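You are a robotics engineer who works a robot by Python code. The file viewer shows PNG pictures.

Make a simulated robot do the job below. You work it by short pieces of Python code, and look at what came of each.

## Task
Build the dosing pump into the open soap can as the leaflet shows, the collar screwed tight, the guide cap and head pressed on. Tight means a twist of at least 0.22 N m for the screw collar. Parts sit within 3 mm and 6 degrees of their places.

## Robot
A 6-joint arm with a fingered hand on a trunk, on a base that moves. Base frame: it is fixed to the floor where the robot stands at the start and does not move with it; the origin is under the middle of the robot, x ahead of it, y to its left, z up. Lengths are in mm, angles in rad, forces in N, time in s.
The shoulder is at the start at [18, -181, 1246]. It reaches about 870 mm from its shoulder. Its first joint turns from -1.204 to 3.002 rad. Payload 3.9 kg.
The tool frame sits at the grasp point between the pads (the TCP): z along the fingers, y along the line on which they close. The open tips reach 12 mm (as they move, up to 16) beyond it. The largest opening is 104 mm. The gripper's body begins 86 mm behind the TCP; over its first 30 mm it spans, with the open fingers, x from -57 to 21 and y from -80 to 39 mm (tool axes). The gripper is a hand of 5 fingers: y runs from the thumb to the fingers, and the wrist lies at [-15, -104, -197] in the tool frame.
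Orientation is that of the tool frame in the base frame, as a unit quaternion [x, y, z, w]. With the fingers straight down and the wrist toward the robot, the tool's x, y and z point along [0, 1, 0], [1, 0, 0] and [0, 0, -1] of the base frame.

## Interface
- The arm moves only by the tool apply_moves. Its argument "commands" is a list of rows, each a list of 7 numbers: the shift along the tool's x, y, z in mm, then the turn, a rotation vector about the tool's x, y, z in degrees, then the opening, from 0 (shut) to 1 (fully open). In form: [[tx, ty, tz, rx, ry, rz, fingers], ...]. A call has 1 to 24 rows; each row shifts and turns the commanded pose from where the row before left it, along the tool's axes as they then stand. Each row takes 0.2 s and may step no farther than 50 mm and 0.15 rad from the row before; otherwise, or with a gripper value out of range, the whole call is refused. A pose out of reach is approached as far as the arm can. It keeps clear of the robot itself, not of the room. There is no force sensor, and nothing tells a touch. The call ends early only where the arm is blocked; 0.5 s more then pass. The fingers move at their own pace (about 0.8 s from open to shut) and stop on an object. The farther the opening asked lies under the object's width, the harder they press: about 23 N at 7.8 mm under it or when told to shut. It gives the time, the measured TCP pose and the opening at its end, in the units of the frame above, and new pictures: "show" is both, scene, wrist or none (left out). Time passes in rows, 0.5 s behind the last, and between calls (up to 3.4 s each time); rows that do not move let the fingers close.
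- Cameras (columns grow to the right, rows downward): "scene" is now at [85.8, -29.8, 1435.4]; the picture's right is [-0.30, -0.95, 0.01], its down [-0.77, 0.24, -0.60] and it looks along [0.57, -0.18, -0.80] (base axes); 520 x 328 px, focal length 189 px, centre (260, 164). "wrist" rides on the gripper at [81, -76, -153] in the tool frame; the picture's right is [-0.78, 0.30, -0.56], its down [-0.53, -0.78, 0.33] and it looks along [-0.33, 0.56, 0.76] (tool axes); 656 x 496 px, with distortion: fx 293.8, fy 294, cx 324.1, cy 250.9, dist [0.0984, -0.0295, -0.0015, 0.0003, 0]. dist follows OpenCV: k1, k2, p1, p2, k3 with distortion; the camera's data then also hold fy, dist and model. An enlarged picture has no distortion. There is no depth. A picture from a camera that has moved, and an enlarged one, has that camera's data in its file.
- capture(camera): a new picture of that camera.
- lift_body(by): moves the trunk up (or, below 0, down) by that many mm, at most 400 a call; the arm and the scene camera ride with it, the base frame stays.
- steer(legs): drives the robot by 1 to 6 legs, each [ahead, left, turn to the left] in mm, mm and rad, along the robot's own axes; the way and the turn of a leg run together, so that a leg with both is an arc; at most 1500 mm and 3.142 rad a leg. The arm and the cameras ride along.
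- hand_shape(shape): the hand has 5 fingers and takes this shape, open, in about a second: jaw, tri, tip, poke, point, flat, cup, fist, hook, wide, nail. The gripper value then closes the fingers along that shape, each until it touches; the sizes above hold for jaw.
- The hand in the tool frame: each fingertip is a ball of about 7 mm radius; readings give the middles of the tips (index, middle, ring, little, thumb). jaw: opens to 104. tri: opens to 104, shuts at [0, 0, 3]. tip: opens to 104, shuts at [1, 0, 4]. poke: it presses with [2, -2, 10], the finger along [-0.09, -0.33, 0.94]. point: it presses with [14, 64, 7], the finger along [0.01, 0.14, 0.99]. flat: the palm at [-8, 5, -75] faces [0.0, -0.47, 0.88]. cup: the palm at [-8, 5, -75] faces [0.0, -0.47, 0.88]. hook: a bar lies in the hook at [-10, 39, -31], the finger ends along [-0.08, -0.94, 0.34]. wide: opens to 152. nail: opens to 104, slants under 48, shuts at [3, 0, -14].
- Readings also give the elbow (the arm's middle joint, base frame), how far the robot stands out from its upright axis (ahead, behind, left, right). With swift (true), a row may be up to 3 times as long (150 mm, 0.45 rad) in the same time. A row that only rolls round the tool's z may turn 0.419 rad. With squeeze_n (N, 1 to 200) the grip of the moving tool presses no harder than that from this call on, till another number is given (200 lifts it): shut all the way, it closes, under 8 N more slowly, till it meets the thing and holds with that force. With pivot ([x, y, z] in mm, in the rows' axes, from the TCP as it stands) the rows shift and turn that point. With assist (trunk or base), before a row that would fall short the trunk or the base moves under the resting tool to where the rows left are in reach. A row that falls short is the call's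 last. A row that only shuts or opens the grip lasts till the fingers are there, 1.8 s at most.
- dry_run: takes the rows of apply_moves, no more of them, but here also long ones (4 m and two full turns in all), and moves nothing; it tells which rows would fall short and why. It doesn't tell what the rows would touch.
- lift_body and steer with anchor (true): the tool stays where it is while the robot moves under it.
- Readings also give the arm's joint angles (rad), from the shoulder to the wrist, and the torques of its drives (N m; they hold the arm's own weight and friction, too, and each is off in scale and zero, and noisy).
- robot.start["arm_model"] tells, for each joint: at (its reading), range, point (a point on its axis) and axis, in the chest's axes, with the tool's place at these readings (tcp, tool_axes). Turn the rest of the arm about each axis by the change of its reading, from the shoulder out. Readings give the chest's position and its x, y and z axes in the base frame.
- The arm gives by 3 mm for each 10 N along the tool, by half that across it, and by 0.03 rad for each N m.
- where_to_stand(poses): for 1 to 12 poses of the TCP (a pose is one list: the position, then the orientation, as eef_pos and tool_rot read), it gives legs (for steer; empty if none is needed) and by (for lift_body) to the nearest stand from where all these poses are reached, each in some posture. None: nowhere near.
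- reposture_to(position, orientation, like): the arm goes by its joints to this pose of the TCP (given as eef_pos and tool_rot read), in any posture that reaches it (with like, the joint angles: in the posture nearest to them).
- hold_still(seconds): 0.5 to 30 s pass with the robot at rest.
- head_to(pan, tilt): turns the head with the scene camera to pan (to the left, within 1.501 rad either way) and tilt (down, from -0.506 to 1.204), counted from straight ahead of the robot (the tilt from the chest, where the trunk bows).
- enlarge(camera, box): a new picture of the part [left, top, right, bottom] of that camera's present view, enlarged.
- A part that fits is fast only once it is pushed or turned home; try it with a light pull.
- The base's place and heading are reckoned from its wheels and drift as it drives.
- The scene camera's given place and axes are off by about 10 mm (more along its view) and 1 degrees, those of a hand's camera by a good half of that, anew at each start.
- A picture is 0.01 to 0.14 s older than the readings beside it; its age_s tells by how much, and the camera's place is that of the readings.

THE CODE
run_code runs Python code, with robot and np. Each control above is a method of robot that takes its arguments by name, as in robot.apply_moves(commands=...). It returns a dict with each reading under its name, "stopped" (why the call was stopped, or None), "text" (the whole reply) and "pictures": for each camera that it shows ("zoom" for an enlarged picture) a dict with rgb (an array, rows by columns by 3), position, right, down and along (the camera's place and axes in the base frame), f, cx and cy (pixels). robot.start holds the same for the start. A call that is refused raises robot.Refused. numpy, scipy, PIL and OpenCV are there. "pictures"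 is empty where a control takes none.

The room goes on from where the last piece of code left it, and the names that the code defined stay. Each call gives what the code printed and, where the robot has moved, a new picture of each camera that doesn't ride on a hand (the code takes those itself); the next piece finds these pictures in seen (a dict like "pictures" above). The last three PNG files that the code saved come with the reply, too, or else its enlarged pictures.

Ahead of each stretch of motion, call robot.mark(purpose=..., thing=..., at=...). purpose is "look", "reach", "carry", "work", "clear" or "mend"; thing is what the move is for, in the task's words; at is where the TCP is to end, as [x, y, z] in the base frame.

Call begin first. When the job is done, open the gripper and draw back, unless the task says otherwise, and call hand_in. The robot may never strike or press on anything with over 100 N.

Request:
begin()

```text
The code runs in /workdir/runs/start0.
time_s: 0.0
eef_pos: [364.8, -246.1, 1131.6]
tool_rot: [0.707, 0.708, 0.001, -0.001]
finger_gap: 103.4
shape: jaw
fingertips: [[5.4, 58.0, 2.8], [-11.0, 58.1, 4.8], [-27.6, 59.4, 0.0], [-42.6, 57.1, -18.8], [0.6, -58.9, 1.0]]
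joint angles: [0.044, 2.337, 0.0, 2.265, -1.484, 0.623, -2.231]
joint torques: [6.92, 9.96, -0.11, -5.09, 0.31, -0.68, -0.11]
elbow: [48.5, -422.4, 1475.7]
trunk travel left (down, up): [-350.0, 107.0]
robot x, y, heading: [-0.1, 0.2, -0.003]
stands out: [441.0, 284.0, 284.0, 504.0]
chest position: [-20.8, -4.1, 1246.4]
chest axes: [[0.9995, 0.0001, -0.0319], [0.0, 1.0, 0.0032], [0.0319, -0.0032, 0.9995]]
head pan, tilt: [-0.302, 0.901]
at 0 s; pictures: scene
```

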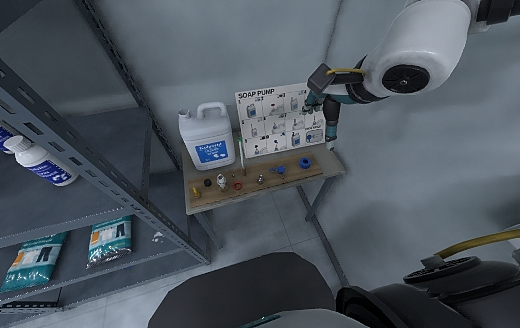

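```python
print(robot.start.keys())
print(robot.start['arm_model'])
from PIL import Image
def sv(p,name):
    Image.fromarray(p['rgb']).save(name)
r=robot.enlarge(camera='scene',box=[228,78,338,164]); print(r['text']); sv(r['pictures']['zoom'],'z1.png')
r=robot.enlarge(camera='scene',box=[175,90,345,215]); sv(r['pictures']['zoom'],'z2.png')
r=robot.capture(camera='wrist'); sv(r['pictures']['wrist'],'w.png'); print(r['text'])
```

```text
dict_keys(['stopped', 'text', 'time_s', 'eef_pos', 'tool_rot', 'finger_gap', 'shape', 'fingertips', 'joint angles', 'joint torques', 'elbow', 'trunk travel left (down, up)', 'robot x, y, heading', 'stands out', 'chest position', 'chest axes', 'head pan, tilt', 'pictures', 'arm_model'])
{'at': [0.04363, 2.337, 0.0, 2.26526, -1.4837, 0.62256, -2.23071], 'range': [[-1.15192, 2.96706], [-0.40143, 2.56563], [0.0, 0.0], [0.03491, 2.51327], [-2.86234, 2.86234], [-2.00713, 2.00713], [-3.00197, 3.00197]], 'point': [[39.7, -107.7, 1.4], [39.7, -177.4, 1.6], [36.7, -248.7, 70.6], [59.5, -415.1, 233.0], [154.2, -387.0, 209.9], [278.4, -254.5, 94.4], [312.8, -254.7, 51.6]], 'axis': [[-0.0001, -1.0, 0.0032], [-0.999, 0.0, -0.0439], [0.0, 0.0, 0.0], [-0.0315, 0.6957, 0.7176], [0.7871, 0.4598, -0.4111], [-0.6164, 0.6103, -0.4976], [0.6266, -0.0026, -0.7793]], 'slides': [False, False, False, False, False, False, False], 'tcp': [388.9, -240.2, -99.5], 'tool_axes': [[-0.001, 1.0, -0.0042], [0.9995, 0.0012, 0.0314], [0.0314, -0.0041, -0.9995]]}
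3.81 times; it has an f, cx and cy of its own
taken
at 0 s; pictures: z1.png, z2.png, w.png
```

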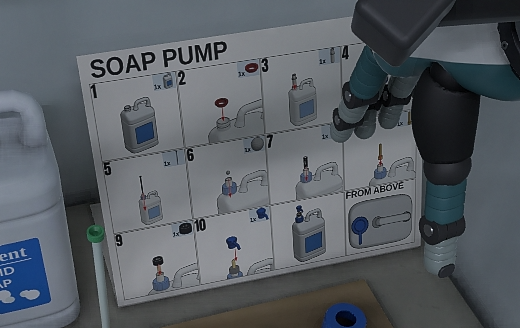

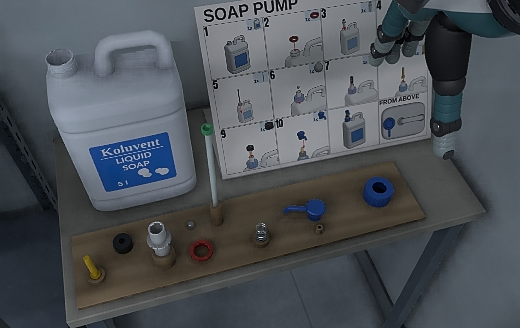

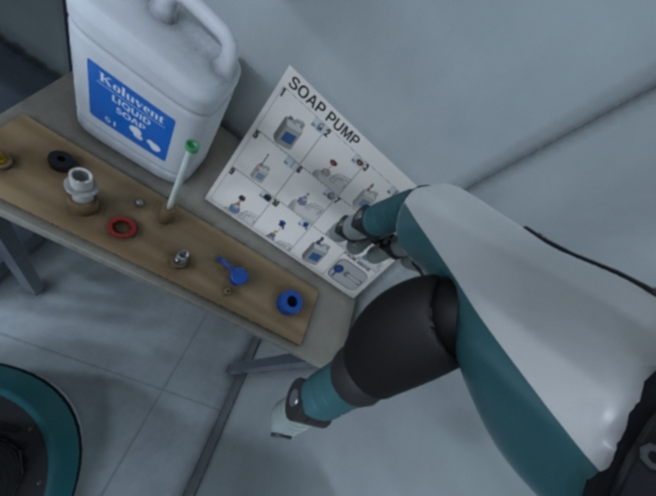

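```python
def zoom(cam,box,name=None,scale=1):
    r=robot.enlarge(camera=cam,box=box); p=r['pictures']['zoom']
    if name:
        im=Image.fromarray(p['rgb'])
        if scale!=1: im=im.resize((int(im.width*scale),int(im.height*scale)),Image.LANCZOS)
        im.save(name)
    return p
p=zoom('scene',[236,86,316,136],'z1.png',2)
p=zoom('scene',[240,112,326,162],'z2.png',2)
p=zoom('wrist',[260,80,420,220],'z3.png',1.6)
print({k:v for k,v in p.items() if k!='rgb'},p['rgb'].shape)
```

```text
{'position': array([ 287.9, -167.4, 1284.2]), 'right': array([ 0.2974, -0.7773,  0.5544]), 'down': array([-0.7759, -0.5351, -0.334 ]), 'along': array([ 0.5563, -0.3309, -0.7623]), 'f': 1090.5, 'cx': 270.2, 'cy': 614.7, 'age_s': 0.08} (502, 656, 3)
at 0 s; pictures: z1.png, z2.png, z3.png
```

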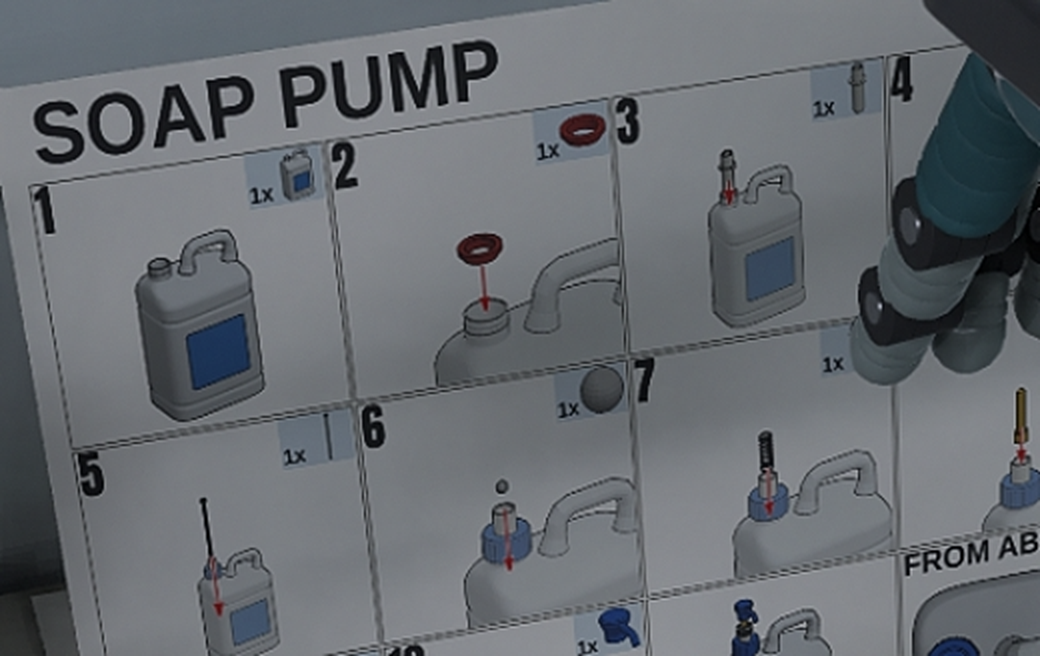

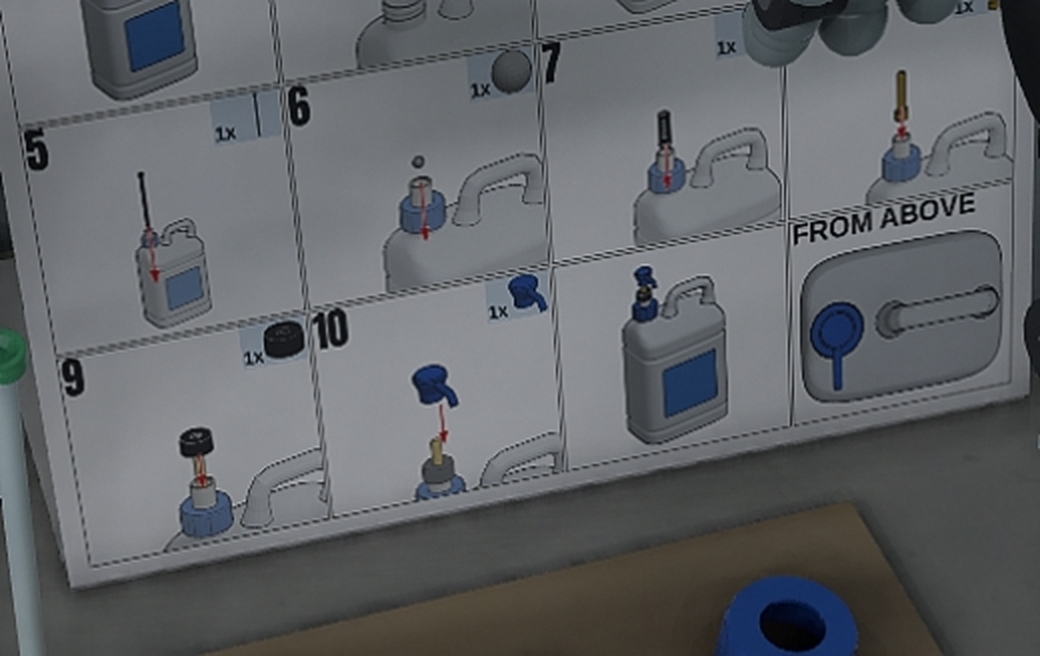

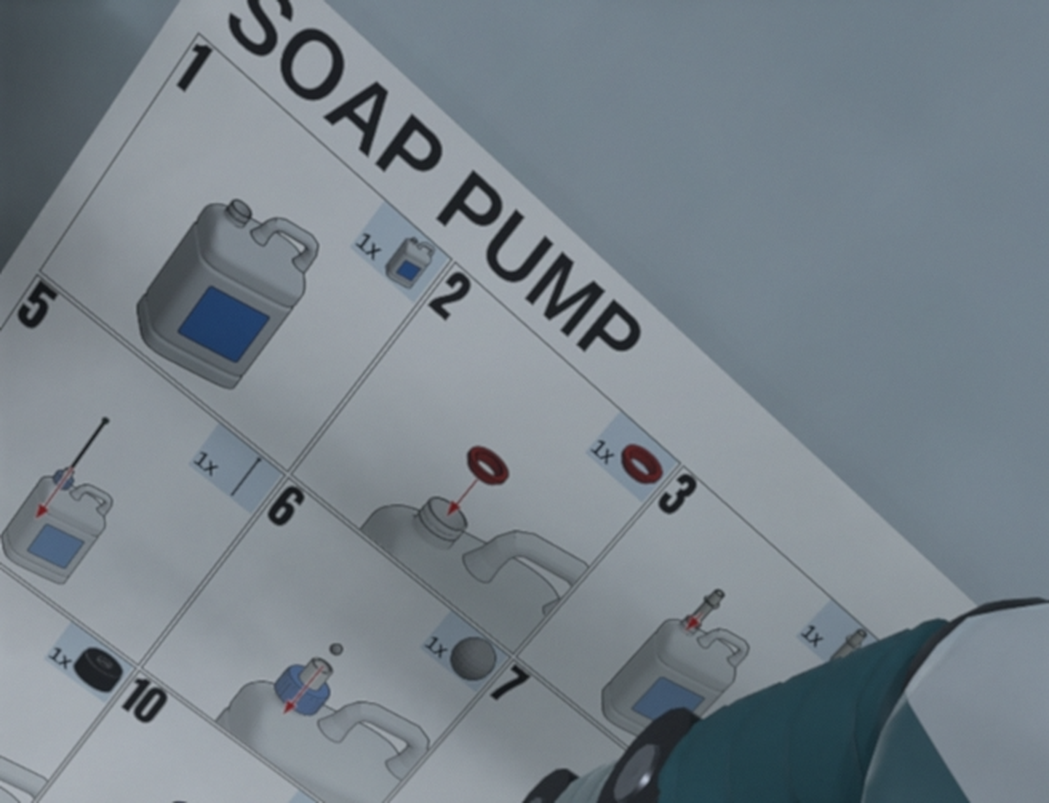

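```python
S={}
S['a']=zoom('scene',[186,160,250,202],'z1.png',2)
S['b']=zoom('scene',[246,150,326,200],'z2.png',2)
S['c']=zoom('scene',[172,96,252,146],'z3.png',2)
for k in S: print({kk:v for kk,v in S[k].items() if kk!='rgb'},S[k]['rgb'].shape)
```

```text
{'position': array([  85.8,  -29.8, 1435.4]), 'right': array([-0.2977, -0.9546,  0.0065]), 'down': array([-0.7674,  0.2353, -0.5965]), 'along': array([ 0.5679, -0.1826, -0.8026]), 'f': 1477.0, 'cx': 588.0, 'cy': 31.2, 'age_s': 0.102} (328, 520, 3)
{'position': array([  85.8,  -29.8, 1435.4]), 'right': array([-0.2977, -0.9546,  0.0065]), 'down': array([-0.7674,  0.2353, -0.5965]), 'along': array([ 0.5679, -0.1826, -0.8026]), 'f': 1229.3, 'cx': 91.0, 'cy': 92.5, 'age_s': 0.102} (328, 520, 3)
{'position': array([  85.8,  -29.8, 1435.4]), 'right': array([-0.2977, -0.9546,  0.0065]), 'down': array([-0.7674,  0.2353, -0.5965]), 'along': array([ 0.5679, -0.1826, -0.8026]), 'f': 1229.3, 'cx': 572.0, 'cy': 443.5, 'age_s': 0.102} (328, 520, 3)
at 0 s; pictures: z1.png, z2.png, z3.png
```

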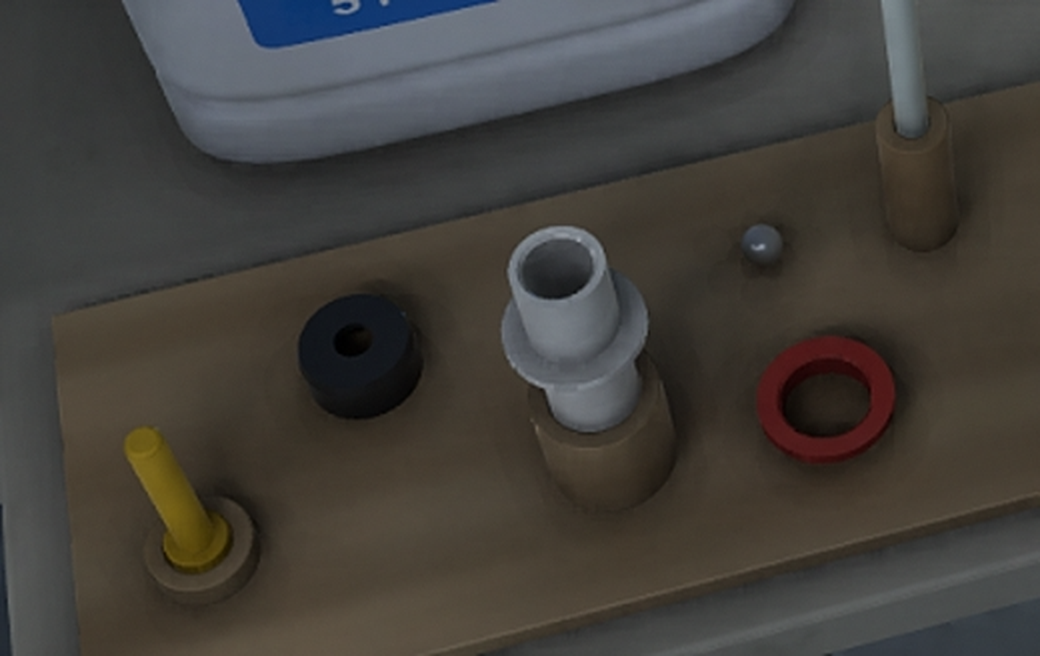

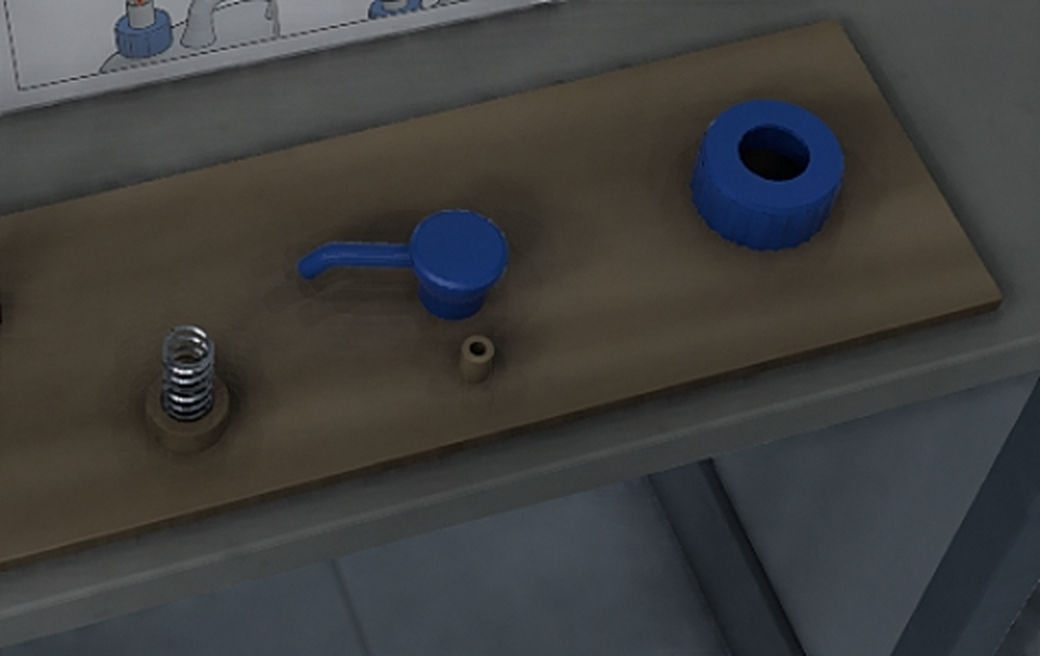

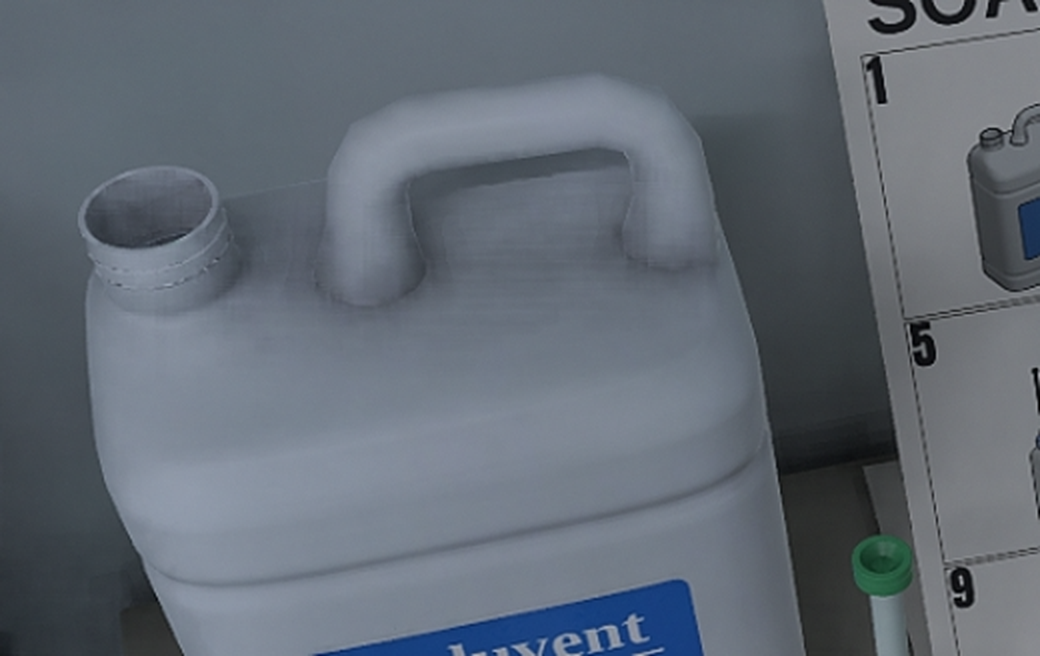

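```python
S['wa']=zoom('wrist',[0,130,160,250],'z1.png',1.6)
S['wb']=zoom('wrist',[150,210,320,340],'z2.png',1.6)
S['wc']=zoom('wrist',[110,120,260,235],'z3.png',1.6)
for k in ['wa','wb','wc']: print({kk:v for kk,v in S[k].items() if kk!='rgb'},S[k]['rgb'].shape)
```

```text
{'position': array([ 287.9, -167.4, 1284.2]), 'right': array([ 0.2974, -0.7773,  0.5544]), 'down': array([-0.7759, -0.5351, -0.334 ]), 'along': array([ 0.5563, -0.3309, -0.7623]), 'f': 1273.2, 'cx': 1326.4, 'cy': 503.2, 'age_s': 0.08} (502, 656, 3)
{'position': array([ 287.9, -167.4, 1284.2]), 'right': array([ 0.2974, -0.7773,  0.5544]), 'down': array([-0.7759, -0.5351, -0.334 ]), 'along': array([ 0.5563, -0.3309, -0.7623]), 'f': 1141.0, 'cx': 664.3, 'cy': 158.2, 'age_s': 0.08} (502, 656, 3)
{'position': array([ 287.9, -167.4, 1284.2]), 'right': array([ 0.2974, -0.7773,  0.5544]), 'down': array([-0.7759, -0.5351, -0.334 ]), 'along': array([ 0.5563, -0.3309, -0.7623]), 'f': 1306.9, 'cx': 924.8, 'cy': 568.4, 'age_s': 0.08} (502, 656, 3)
at 0 s; pictures: z1.png, z2.png, z3.png
```

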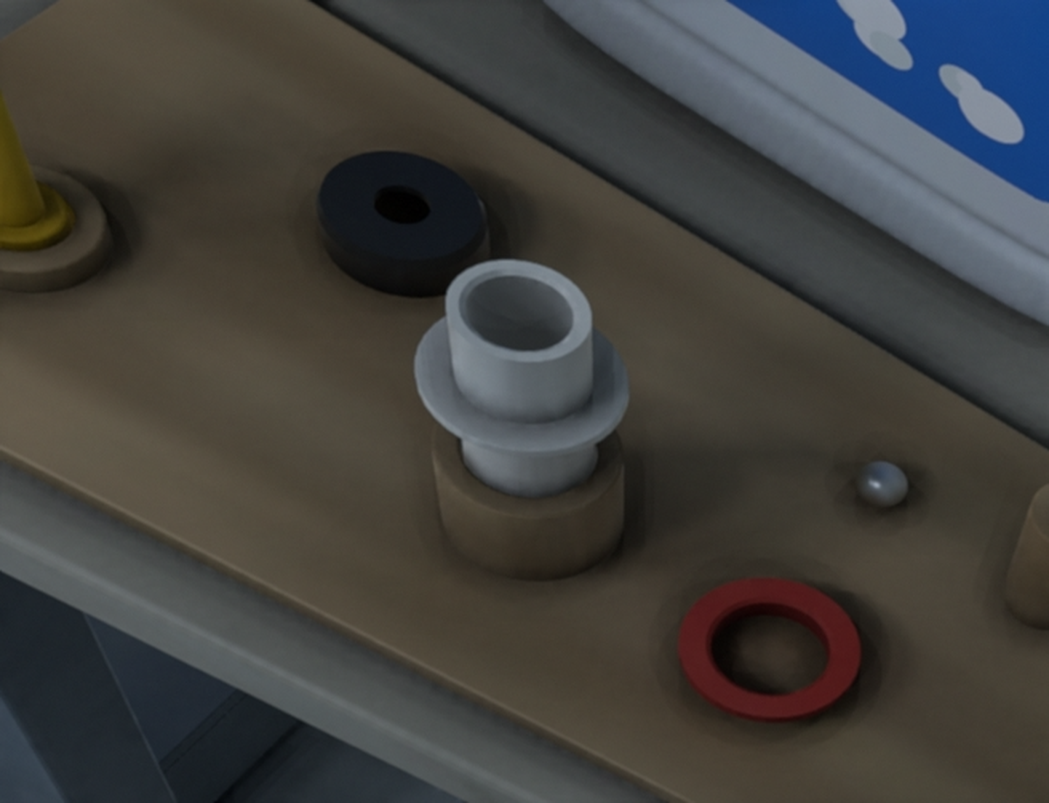

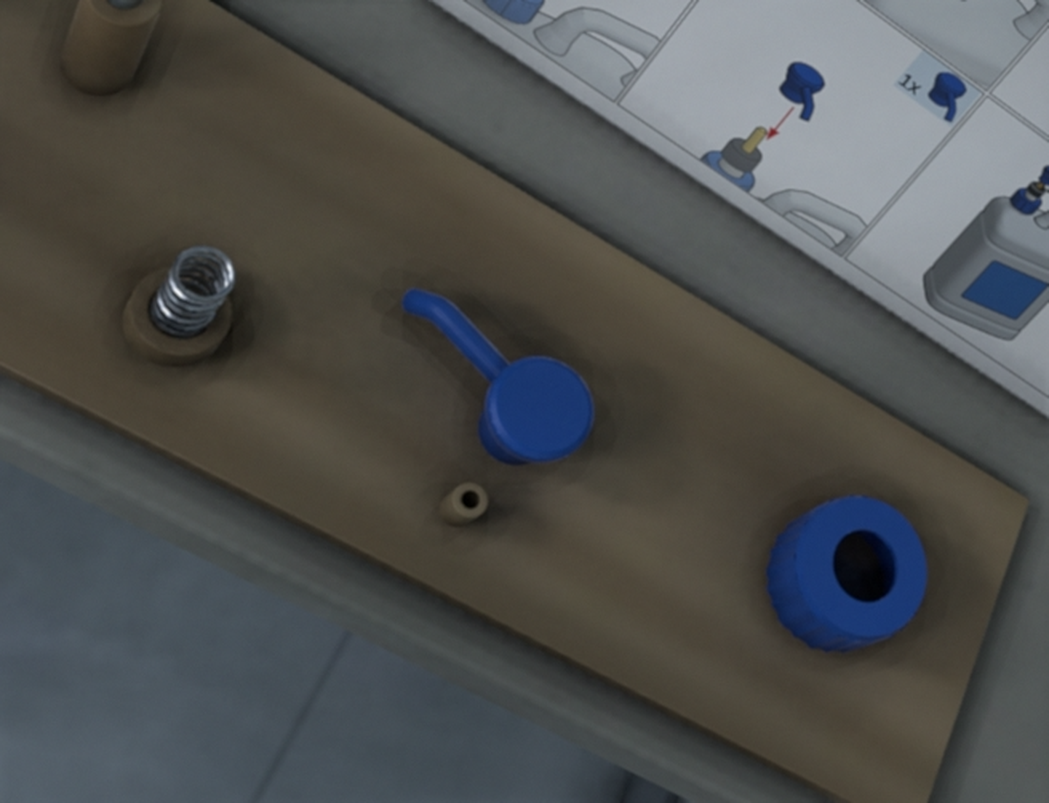

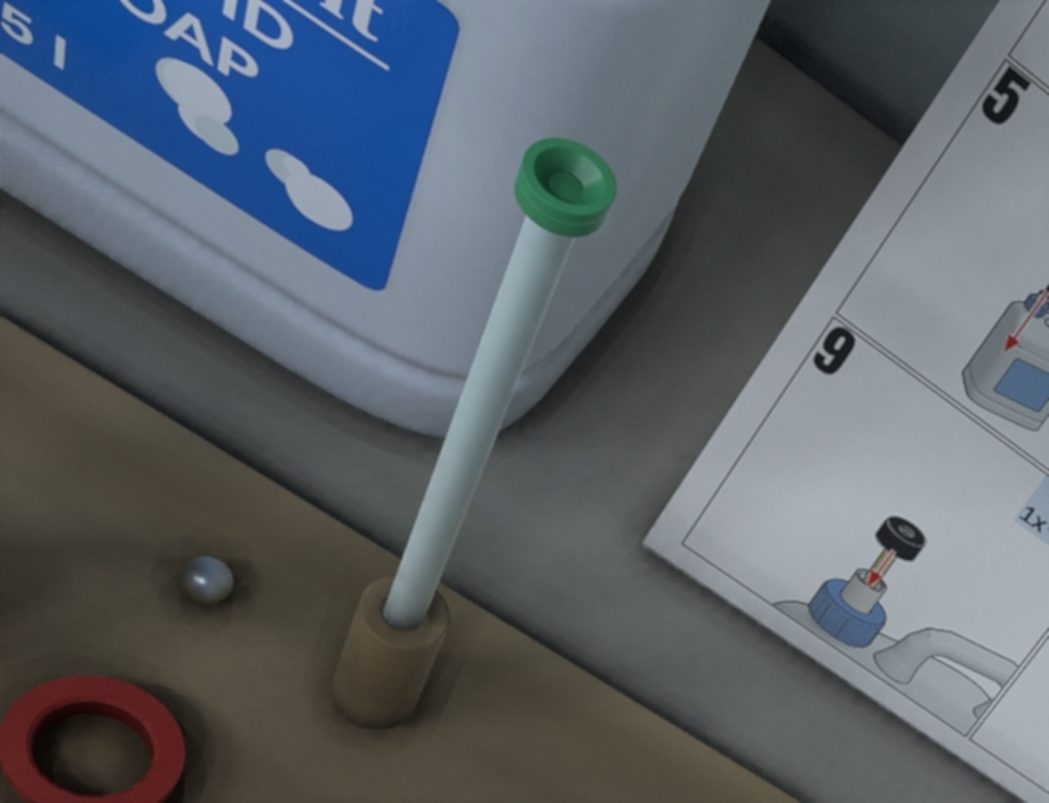

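```python
from scipy.spatial.transform import Rotation as Rot
np.set_printoptions(precision=2,suppress=True,linewidth=150)
def ray(p,u,v,s=1):
    u=(u+0.5)/s-0.5; v=(v+0.5)/s-0.5
    d=p['along']+p['right']*(u-p['cx'])/p['f']+p['down']*(v-p['cy'])/p['f']
    return np.array(p['position'],float),d/np.linalg.norm(d)
def tri(rs):
    A=np.zeros((3,3));b=np.zeros(3)
    for o,d in rs:
        M=np.eye(3)-np.outer(d,d);A+=M;b+=M@o
    x=np.linalg.solve(A,b)
    return x,[np.linalg.norm(np.cross(x-o,d)) for o,d in rs]
def onz(r,z):
    o,d=r; return o+d*(z-o[2])/d[2]
obs0={
'cap':(('a',354,341),('wa',402,204)),
'hous':(('a',556,265),('wa',519,310)),
'ball':(('a',762,245),('wa',882,483)),
'gask':(('a',826,394),('wa',769,647)),
'spring':(('b',188,345),('wb',205,274)),
'head':(('b',459,248),('wb',539,408)),
'post':(('b',478,348),('wb',469,499)),
'collar':(('b',774,153),('wb',864,566)),
'bc':(('b',838,22),('wb',1028,500)),
'tube':(('c',883,556),('wc',567,177)),
'th':(('a',912,124),('wc',406,612)),
}
for k,(a,b) in obs0.items():
    x,e=tri([ray(S[a[0]],a[1],a[2],2),ray(S[b[0]],b[1],b[2],1.6)])
    print(k,x,np.round(e,1))
S['wd']=zoom('wrist',[40,0,260,120],'z1.png',1.6)
S['full']=zoom('scene',[130,40,400,260],'z2.png',2)
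S['we']=zoom('wrist',[0,120,80,200],'z3.png',1.6)
```

```text
cap [528.89  50.62 775.11] [0.8 0.8]
hous [488.2   -6.25 846.73] [0.3 0.3]
ball [531.53 -56.44 770.53] [0.7 0.7]
gask [482.36 -62.16 769.56] [0.9 0.9]
spring [ 477.05 -155.72  802.85] [2.5 2.5]
head [ 493.64 -249.64  793.95] [4.6 4.6]
post [ 468.75 -248.6   772.12] [4.7 4.7]
collar [ 507.26 -366.27  781.49] [7.2 7.2]
bc [ 565.96 -421.21  764.84] [8.8 8.8]
tube [ 525.83 -100.57  982.45] [0.4 0.4]
th [529.91 -99.78 811.35] [1.3 1.3]
at 0 s; pictures: z1.png, z2.png, z3.png
```

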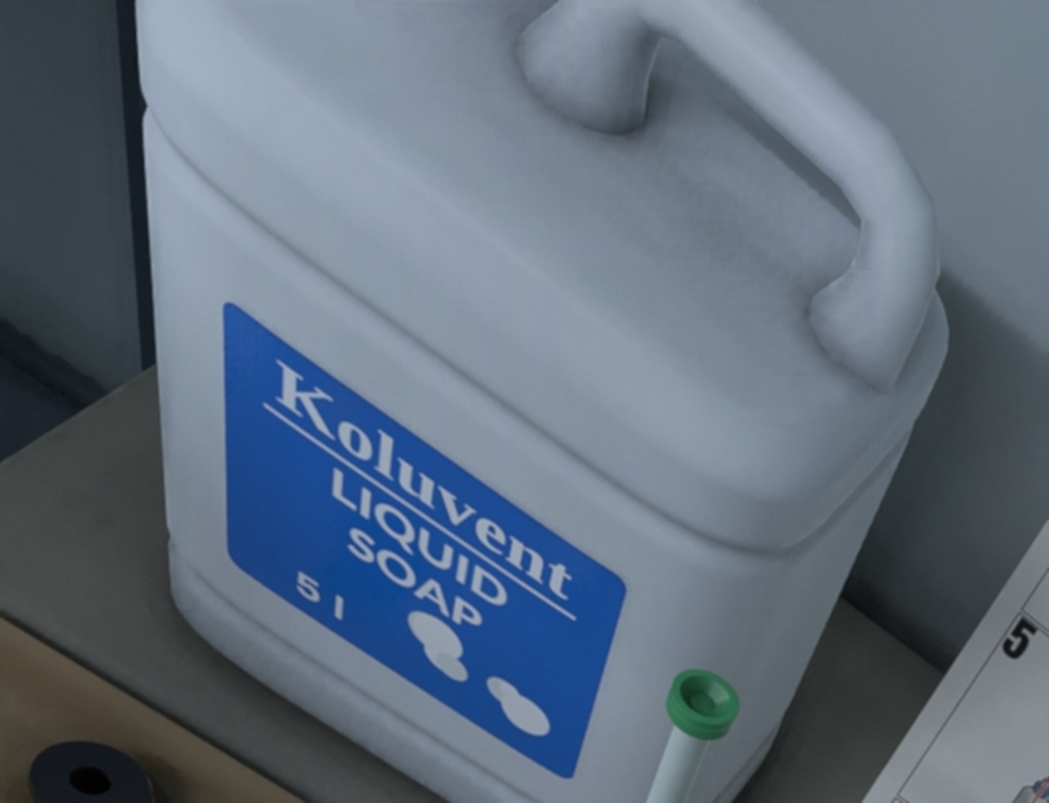

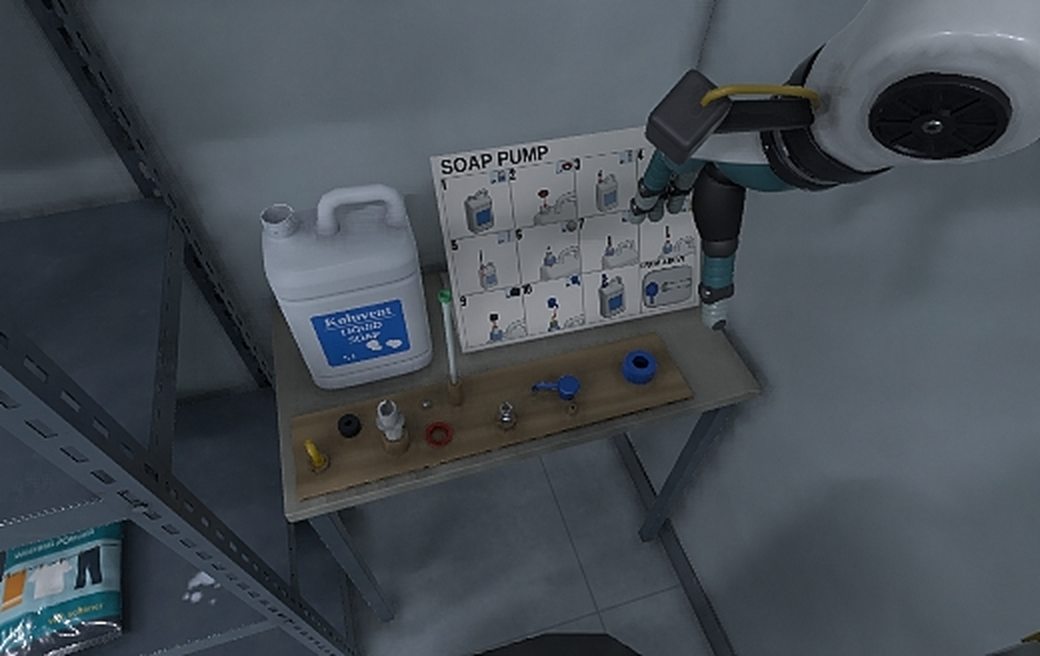

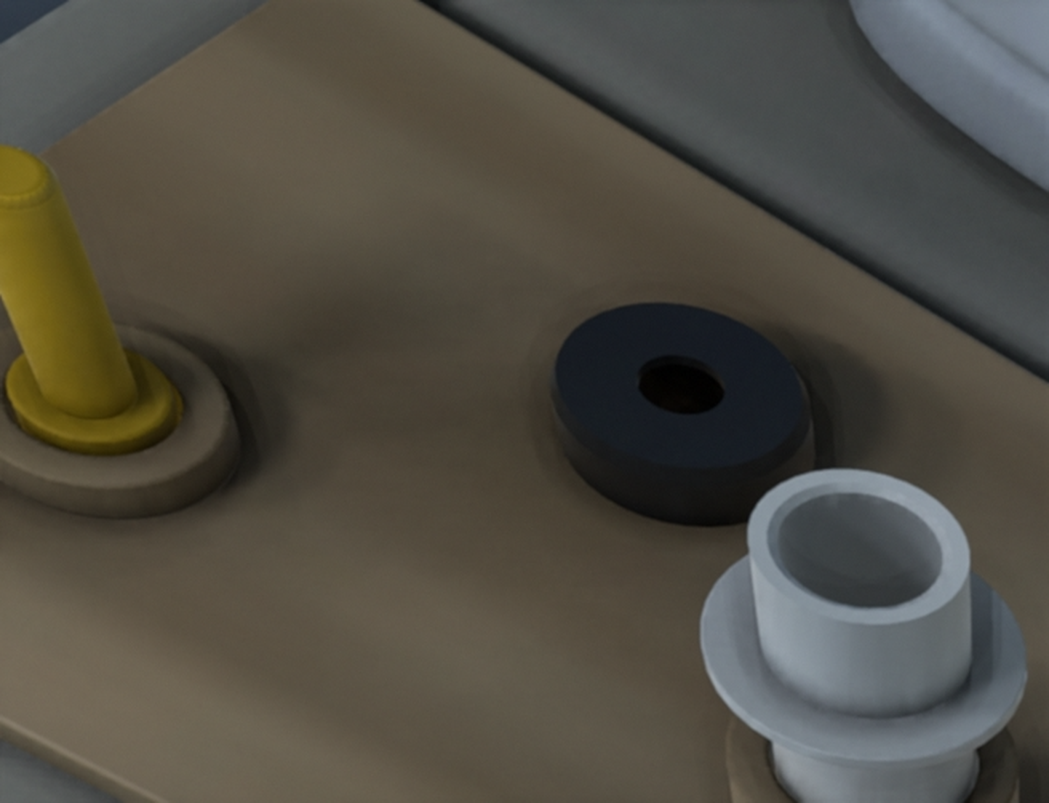

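```python
import time, cv2, pickle
def mosaic(cam,box,f=None):
    # sharp pinhole mosaic of a box of the camera's view
    if cam=='scene': tw,th=86,54; f=f or 1134.
    else: tw,th=108,82; f=f or 1764.
    l,t,r,b=box
    k=(1134. if cam=='scene' else 1764.)/f
    tw=int(tw*k);th=int(th*k)
    W,H=(520,328) if cam=='scene' else (656,496)
    nx=max(1,int(np.ceil((r-l-tw)/(tw*0.88)))+1); ny=max(1,int(np.ceil((b-t-th)/(th*0.88)))+1)
    xs=np.linspace(l,r-tw,nx) if nx>1 else [(l+r-tw)/2]
    ys=np.linspace(t,b-th,ny) if ny>1 else [(t+b-th)/2]
    ts=[]
    for y in ys:
        for x in xs:
            x=int(np.clip(round(x),0,W-tw));y=int(np.clip(round(y),0,H-th))
            ts.append(robot.enlarge(camera=cam,box=[x,y,x+tw,y+th])['pictures']['zoom'])
    ext=np.array([[-p['cx']/p['f'],-p['cy']/p['f'],(p['rgb'].shape[1]-1-p['cx'])/p['f'],(p['rgb'].shape[0]-1-p['cy'])/p['f']] for p in ts])
    x0,y0=ext[:,0].min(),ext[:,1].min();x1,y1=ext[:,2].max(),ext[:,3].max()
    w=int((x1-x0)*f)+1;h=int((y1-y0)*f)+1
    acc=np.zeros((h,w,3),np.float32);ws=np.zeros((h,w),np.float32)
    cx=-x0*f;cy=-y0*f
    for p in ts:
        s=f/p['f'];M=np.array([[s,0,cx-s*p['cx']],[0,s,cy-s*p['cy']]])
        hh,ww=p['rgb'].shape[:2]
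        wt=np.minimum.outer(np.minimum(np.arange(hh),np.arange(hh)[::-1]),np.minimum(np.arange(ww),np.arange(ww)[::-1])).astype(np.float32)
        wt=np.clip(wt,0,20)
        wi=cv2.warpAffine(wt,M,(w,h))
        acc+=cv2.warpAffine(p['rgb'].astype(np.float32),M,(w,h),flags=cv2.INTER_CUBIC,borderMode=cv2.BORDER_REPLICATE)*wi[...,None];ws+=wi
    img=np.clip(acc/np.maximum(ws,1e-6)[...,None],0,255).astype(np.uint8)
    q={k:ts[0][k] for k in ['position','right','down','along']}
    q.update(rgb=img,f=f,cx=cx,cy=cy,cam=cam,n=len(ts))
    return q
t0=time.time()
V={}
V['s0']=mosaic('scene',[170,80,350,215])
print(time.time()-t0,V['s0']['n'],V['s0']['rgb'].shape)
V['w0']=mosaic('wrist',[0,0,430,450],f=1176.)
print(time.time()-t0,V['w0']['n'],V['w0']['rgb'].shape)
sv(V['s0'],'z1.png');sv(V['w0'],'z2.png')
print(robot.start['eef_pos'],robot.start['tool_rot'])
r=robot.capture(camera='wrist');print({k:v for k,v in r['pictures']['wrist'].items() if k!='rgb'}); print(r.keys())
```

```text
6.139349460601807 9 (810, 1079, 3)
22.482671976089478 15 (1736, 1650, 3)
[364.8, -246.1, 1131.6] [0.707, 0.708, 0.001, -0.001]
{'position': array([ 287.9, -167.4, 1284.2]), 'right': array([ 0.3 , -0.78,  0.55]), 'down': array([-0.78, -0.54, -0.33]), 'along': array([ 0.56, -0.33, -0.76]), 'f': 293.8, 'cx': 324.1, 'cy': 250.9, 'fy': 294.0, 'dist': array([ 0.1 , -0.03, -0.  ,  0.  ,  0.  ]), 'model': 'radial', 'age_s': 0.08}
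dict_keys(['stopped', 'text', 'taken', 'pictures'])
at 0 s; pictures: z1.png, z2.png
```

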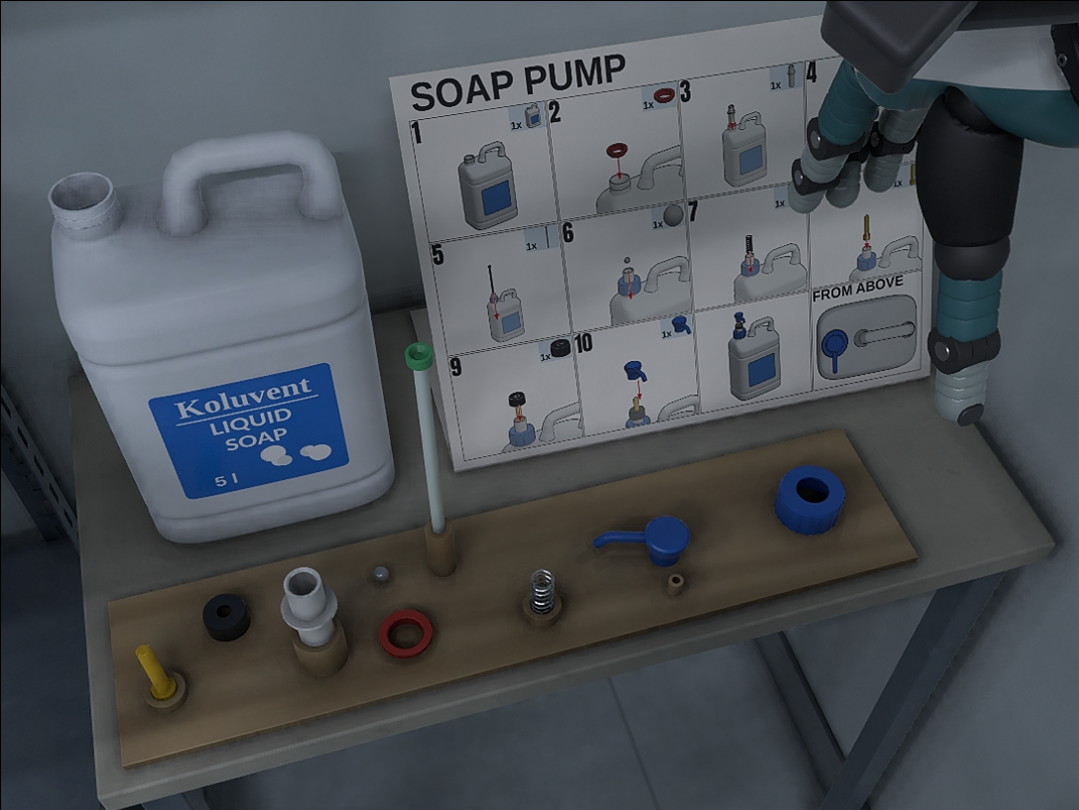

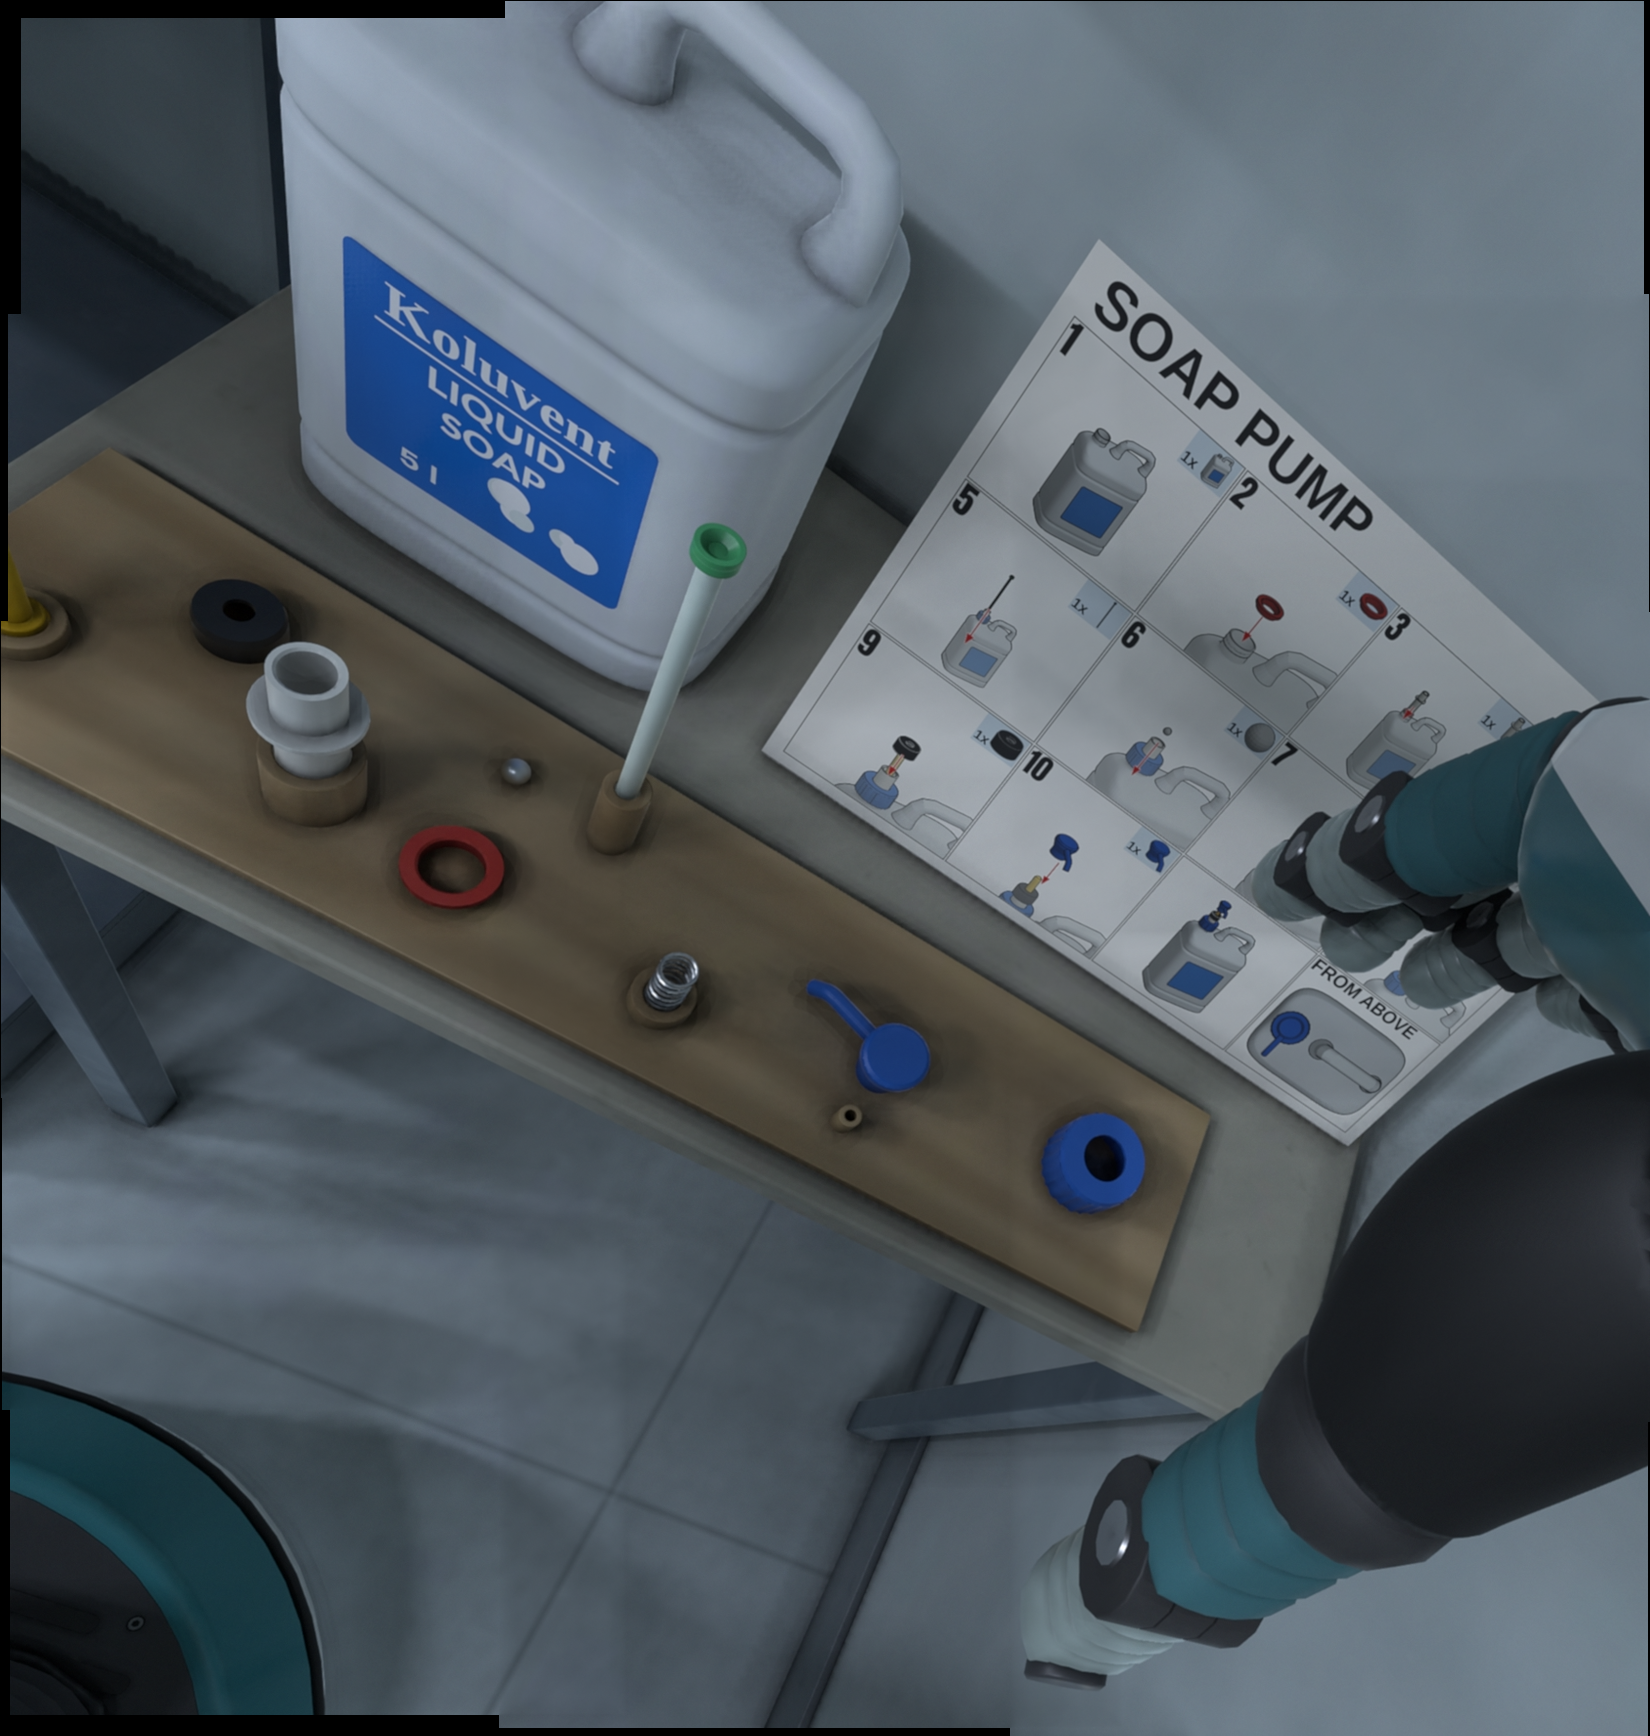

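```python
from scipy.optimize import least_squares
from scipy import ndimage as ndi
AM=robot.start['arm_model']
q0=np.array(AM['at']);PT=np.array(AM['point']);AX=np.array(AM['axis']);RNG=np.array(AM['range'])
TCP0=np.array(AM['tcp']);TAX0=np.array(AM['tool_axes']).T
last=dict(robot.start)
def chest(st=None):
    st=st or last
    return np.array(st['chest axes']).T,np.array(st['chest position'])
def fk(q,ch=None):
    Rch,pch=ch or chest()
    R=np.eye(3);t=np.zeros(3);pts=[]
    for i in range(7):
        pts.append(R@PT[i]+t)
        if i==2: continue
        Ri=Rot.from_rotvec(AX[i]/np.linalg.norm(AX[i])*(q[i]-q0[i])).as_matrix()
        ti=PT[i]-Ri@PT[i]
        t=R@ti+t;R=R@Ri
    return Rch@(R@TCP0+t)+pch,Rch@R@TAX0,np.array(pts)@Rch.T+pch
IDX=[0,1,3,4,5,6]
def ik(p,R,qi,ch=None):
    def f(x):
        q=np.zeros(7);q[IDX]=x
        pp,RR,_=fk(q,ch)
        return np.r_[pp-p,300*Rot.from_matrix(RR@R.T).as_rotvec()]
    x0=np.clip(np.array(qi)[IDX],RNG[IDX,0]+1e-4,RNG[IDX,1]-1e-4)
    s=least_squares(f,x0,bounds=(RNG[IDX,0],RNG[IDX,1]))
    q=np.zeros(7);q[IDX]=s.x
    return q,np.linalg.norm(s.fun)
R0=np.array([[0,1,0],[1,0,0],[0,0,-1]],float).T
def ori(yaw=0,lean=0,pitch=0):
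    # yaw about base z; lean: hand's top toward tool -x (deg); pitch: top toward tool -y
    return Rot.from_euler('z',yaw,degrees=True).as_matrix()@R0@Rot.from_euler('y',lean,degrees=True).as_matrix()@Rot.from_euler('x',-pitch,degrees=True).as_matrix()
print(fk(q0)[0],fk(q0)[2])
print(ori(0,20)[:,2],ori(0,0,20)[:,2])
def proj(p,X):
    d=np.asarray(X,float)-p['position'];z=d@p['along']
    return np.stack([p['cx']+p['f']*(d@p['right'])/z,p['cy']+p['f']*(d@p['down'])/z],-1)
# rough planes
def T2(a,b): return tri([ray(V['s0'],*a),ray(V['w0'],*b)])
for a,b in [((390,77),(1099,239)),((455,471),(762,750)),((929,377),(1350,1146)),((149,400),(344,236)),((330,363),(659,455)),((350,463),(616,610)),((188,500),(347,445)),((109,603),(109,449)),((917,555),(1138,1331)),((845,431),(1212,1116))]:
    print(T2(a,b))
```

```text
[ 364.73 -243.94 1133.78] [[  18.92 -111.8  1246.19]
 [  18.93 -181.5  1246.17]
 [  18.13 -253.02 1315.  ]
 [  46.1  -419.94 1476.06]
 [ 140.02 -391.76 1450.04]
 [ 260.47 -258.87 1331.06]
 [ 293.49 -258.93 1287.18]]
[ 0.    0.34 -0.94] [ 0.34  0.   -0.94]
(array([ 716.12, -132.04, 1022.84]), [np.float64(4.808826363068542), np.float64(4.80882636306875)])
(array([ 599.56, -127.96,  779.06]), [np.float64(1.6147955418088802), np.float64(1.6147955418092088)])
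(array([ 629.51, -546.53,  716.29]), [np.float64(9.312899382729965), np.float64(9.312899382729869)])
(array([597.3 ,  55.8 , 914.11]), [np.float64(2.706391287624075), np.float64(2.706391287624111)])
(array([590.32, -54.89, 922.53]), [np.float64(0.5749079857124173), np.float64(0.574907985712202)])
(array([591.74, -54.43, 823.08]), [np.float64(0.22367430143394465), np.float64(0.22367430143408132)])
(array([595.78,  55.93, 814.1 ]), [np.float64(3.004560648403082), np.float64(3.0045606484030323)])
(array([566.52, 126.65, 761.59]), [np.float64(2.025670139605268), np.float64(2.0256701396054133)])
(array([ 459.08, -441.14,  729.05]), [np.float64(6.867958917257588), np.float64(6.8679589172574484)])
(array([ 572.75, -429.32,  752.47]), [np.float64(9.691754129505735), np.float64(9.691754129505673)])
at 0 s; pictures: none, as the robot has not moved
```

```python
def gray(p):
    if 'g' not in p: p['g']=cv2.cvtColor(p['rgb'],cv2.COLOR_RGB2GRAY).astype(np.float32)
    return p['g']
def mkplane(a,b,c,w=None,h=None,res=0.5,m=0):
    a,b,c=map(np.array,(a,b,c))
    e1=b-a;W=np.linalg.norm(e1);e1=e1/W
    e2=c-a;e2=e2-e1*(e2@e1);H=np.linalg.norm(e2);e2=e2/H
    return dict(o=a-m*(e1+e2),e1=e1,e2=e2,w=int(((w or W)+2*m)/res),h=int(((h or H)+2*m)/res),res=res)
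def Hof(p,pl):
    K=np.array([[p['f'],0,p['cx']],[0,p['f'],p['cy']],[0,0,1]])
    Rc=np.array([p['right'],p['down'],p['along']])
    return K@Rc@np.c_[pl['e1']*pl['res'],pl['e2']*pl['res'],pl['o']-p['position']]
def warp(p,H,pl):
    g=gray(p)
    c=np.array([[pl['w']/2,pl['h']/2],[pl['w']/2+1,pl['h']/2],[pl['w']/2,pl['h']/2+1]])
    u=apH(H,c);s=min(np.linalg.norm(u[1]-u[0]),np.linalg.norm(u[2]-u[0]))
    if s>1.3: g=cv2.GaussianBlur(g,(0,0),0.45*s)
    return cv2.warpPerspective(g,H,(pl['w'],pl['h']),flags=cv2.INTER_CUBIC|cv2.WARP_INVERSE_MAP)
def apH(H,x):
    y=np.c_[x,np.ones(len(x))]@H.T;return y[:,:2]/y[:,2:]
def n8(g):
    return np.clip(g*200/max(np.percentile(g,98),1),0,255).astype(np.uint8)
def ncc(A,B,pts,hw=14,sr=4,thr=0.85):
    out={}
    for i,(x,y) in enumerate(pts.astype(int)):
        if min(x,y)<hw+sr or x+hw+sr>=A.shape[1] or y+hw+sr>=A.shape[0]: continue
        T=A[y-hw:y+hw+1,x-hw:x+hw+1];I=B[y-hw-sr:y+hw+sr+1,x-hw-sr:x+hw+sr+1]
        if I.min()<=0: continue
        m=cv2.matchTemplate(I,T,cv2.TM_CCOEFF_NORMED);j,k=np.unravel_index(m.argmax(),m.shape)
        if m[j,k]<thr or min(j,k)==0 or max(j,k)==2*sr: continue
        g=np.array([m[j,k+1]-m[j,k-1],m[j+1,k]-m[j-1,k]])/2
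        Hh=np.array([[m[j,k+1]+m[j,k-1]-2*m[j,k],(m[j+1,k+1]+m[j-1,k-1]-m[j+1,k-1]-m[j-1,k+1])/4],[0,m[j+1,k]+m[j-1,k]-2*m[j,k]]]);Hh[1,0]=Hh[0,1]
        if np.linalg.eigvalsh(Hh).max()>-0.004: continue
        d=-np.linalg.solve(Hh,g)
        if np.abs(d).max()>1: continue
        out[i]=np.array([x+k-sr,y+j-sr])+d
    return out
PL={}
def addplane(name,pl,ref,n=60,md=30,mask=None):
    H=Hof(ref,pl);A=warp(ref,H,pl)
    pts=cv2.goodFeaturesToTrack(A,n,0.03,md,blockSize=11,mask=mask)[:,0]
    pl.update(A=A,pts=pts.round(),H=H);PL[name]=pl
def track(name,p,pc=None):
    pl=PL[name];H=Hof(pc or p,pl);B=warp(p,H,pl)
    sf=cv2.SIFT_create(contrastThreshold=0.02)
    k1,d1=sf.detectAndCompute(n8(pl['A']),None);k2,d2=sf.detectAndCompute(n8(B),None)
    if d2 is None or len(k2)<8: return {}
    ms=[m for m,n in cv2.BFMatcher().knnMatch(d1,d2,k=2) if m.distance<0.8*n.distance]
    a=np.array([k1[m.queryIdx].pt for m in ms]);b=np.array([k2[m.trainIdx].pt for m in ms])
    if len(a)<8: return {}
    ok=np.linalg.norm(a-b,axis=1)<40/pl['res'];a=a[ok];b=b[ok]
    if len(a)<8: return {}
    G,inl=cv2.findHomography(a,b,cv2.RANSAC,2.5)
    if G is None or inl.sum()<8: return {}
    H=H@G;B=warp(p,H,pl)
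    o=ncc(cv2.GaussianBlur(pl['A'],(0,0),1.0),cv2.GaussianBlur(B,(0,0),1.0),pl['pts'])
    return {f'{name}{i}':apH(H,x[None])[0] for i,x in o.items()}
w0=V['w0']
def onplane(r,o,n):
    a,d=r;return a+d*((o-a)@n)/(d@n)
A_,B_,C_=np.array([716.12,-132.04,1022.84]),np.array([599.56,-127.96,779.06]),np.array([629.51,-546.53,716.29])
n_=np.cross(B_-A_,C_-B_);n_/=np.linalg.norm(n_)
a,b,c=[onplane(ray(w0,*u),A_,n_) for u in [(1099,239),(762,750),(1350,1146)]]
addplane('L',mkplane(a,a+c-b,b,res=0.6),w0,n=90,md=25)
addplane('K',mkplane([597.3,55.8,914.11],[590.32,-54.89,922.53],[595.78,55.93,814.1],res=0.5,m=10),w0,n=25,md=18)
OBS={'w0':{},'s0':{}}
for k in PL:
    for v in OBS:
        o=track(k,V[v]);OBS[v].update(o);print(k,v,len(o))
im=cv2.cvtColor(n8(PL['L']['A']),cv2.COLOR_GRAY2RGB)
for i,x in enumerate(PL['L']['pts']): cv2.circle(im,tuple(x.astype(int).tolist()),3,(0,255,0) if f'L{i}' in OBS['s0'] else (255,0,0),1)
Image.fromarray(im).save('z1.png')
```

```text
L w0 74
L s0 60
K w0 25
K s0 25
at 0 s; pictures: z1.png
```

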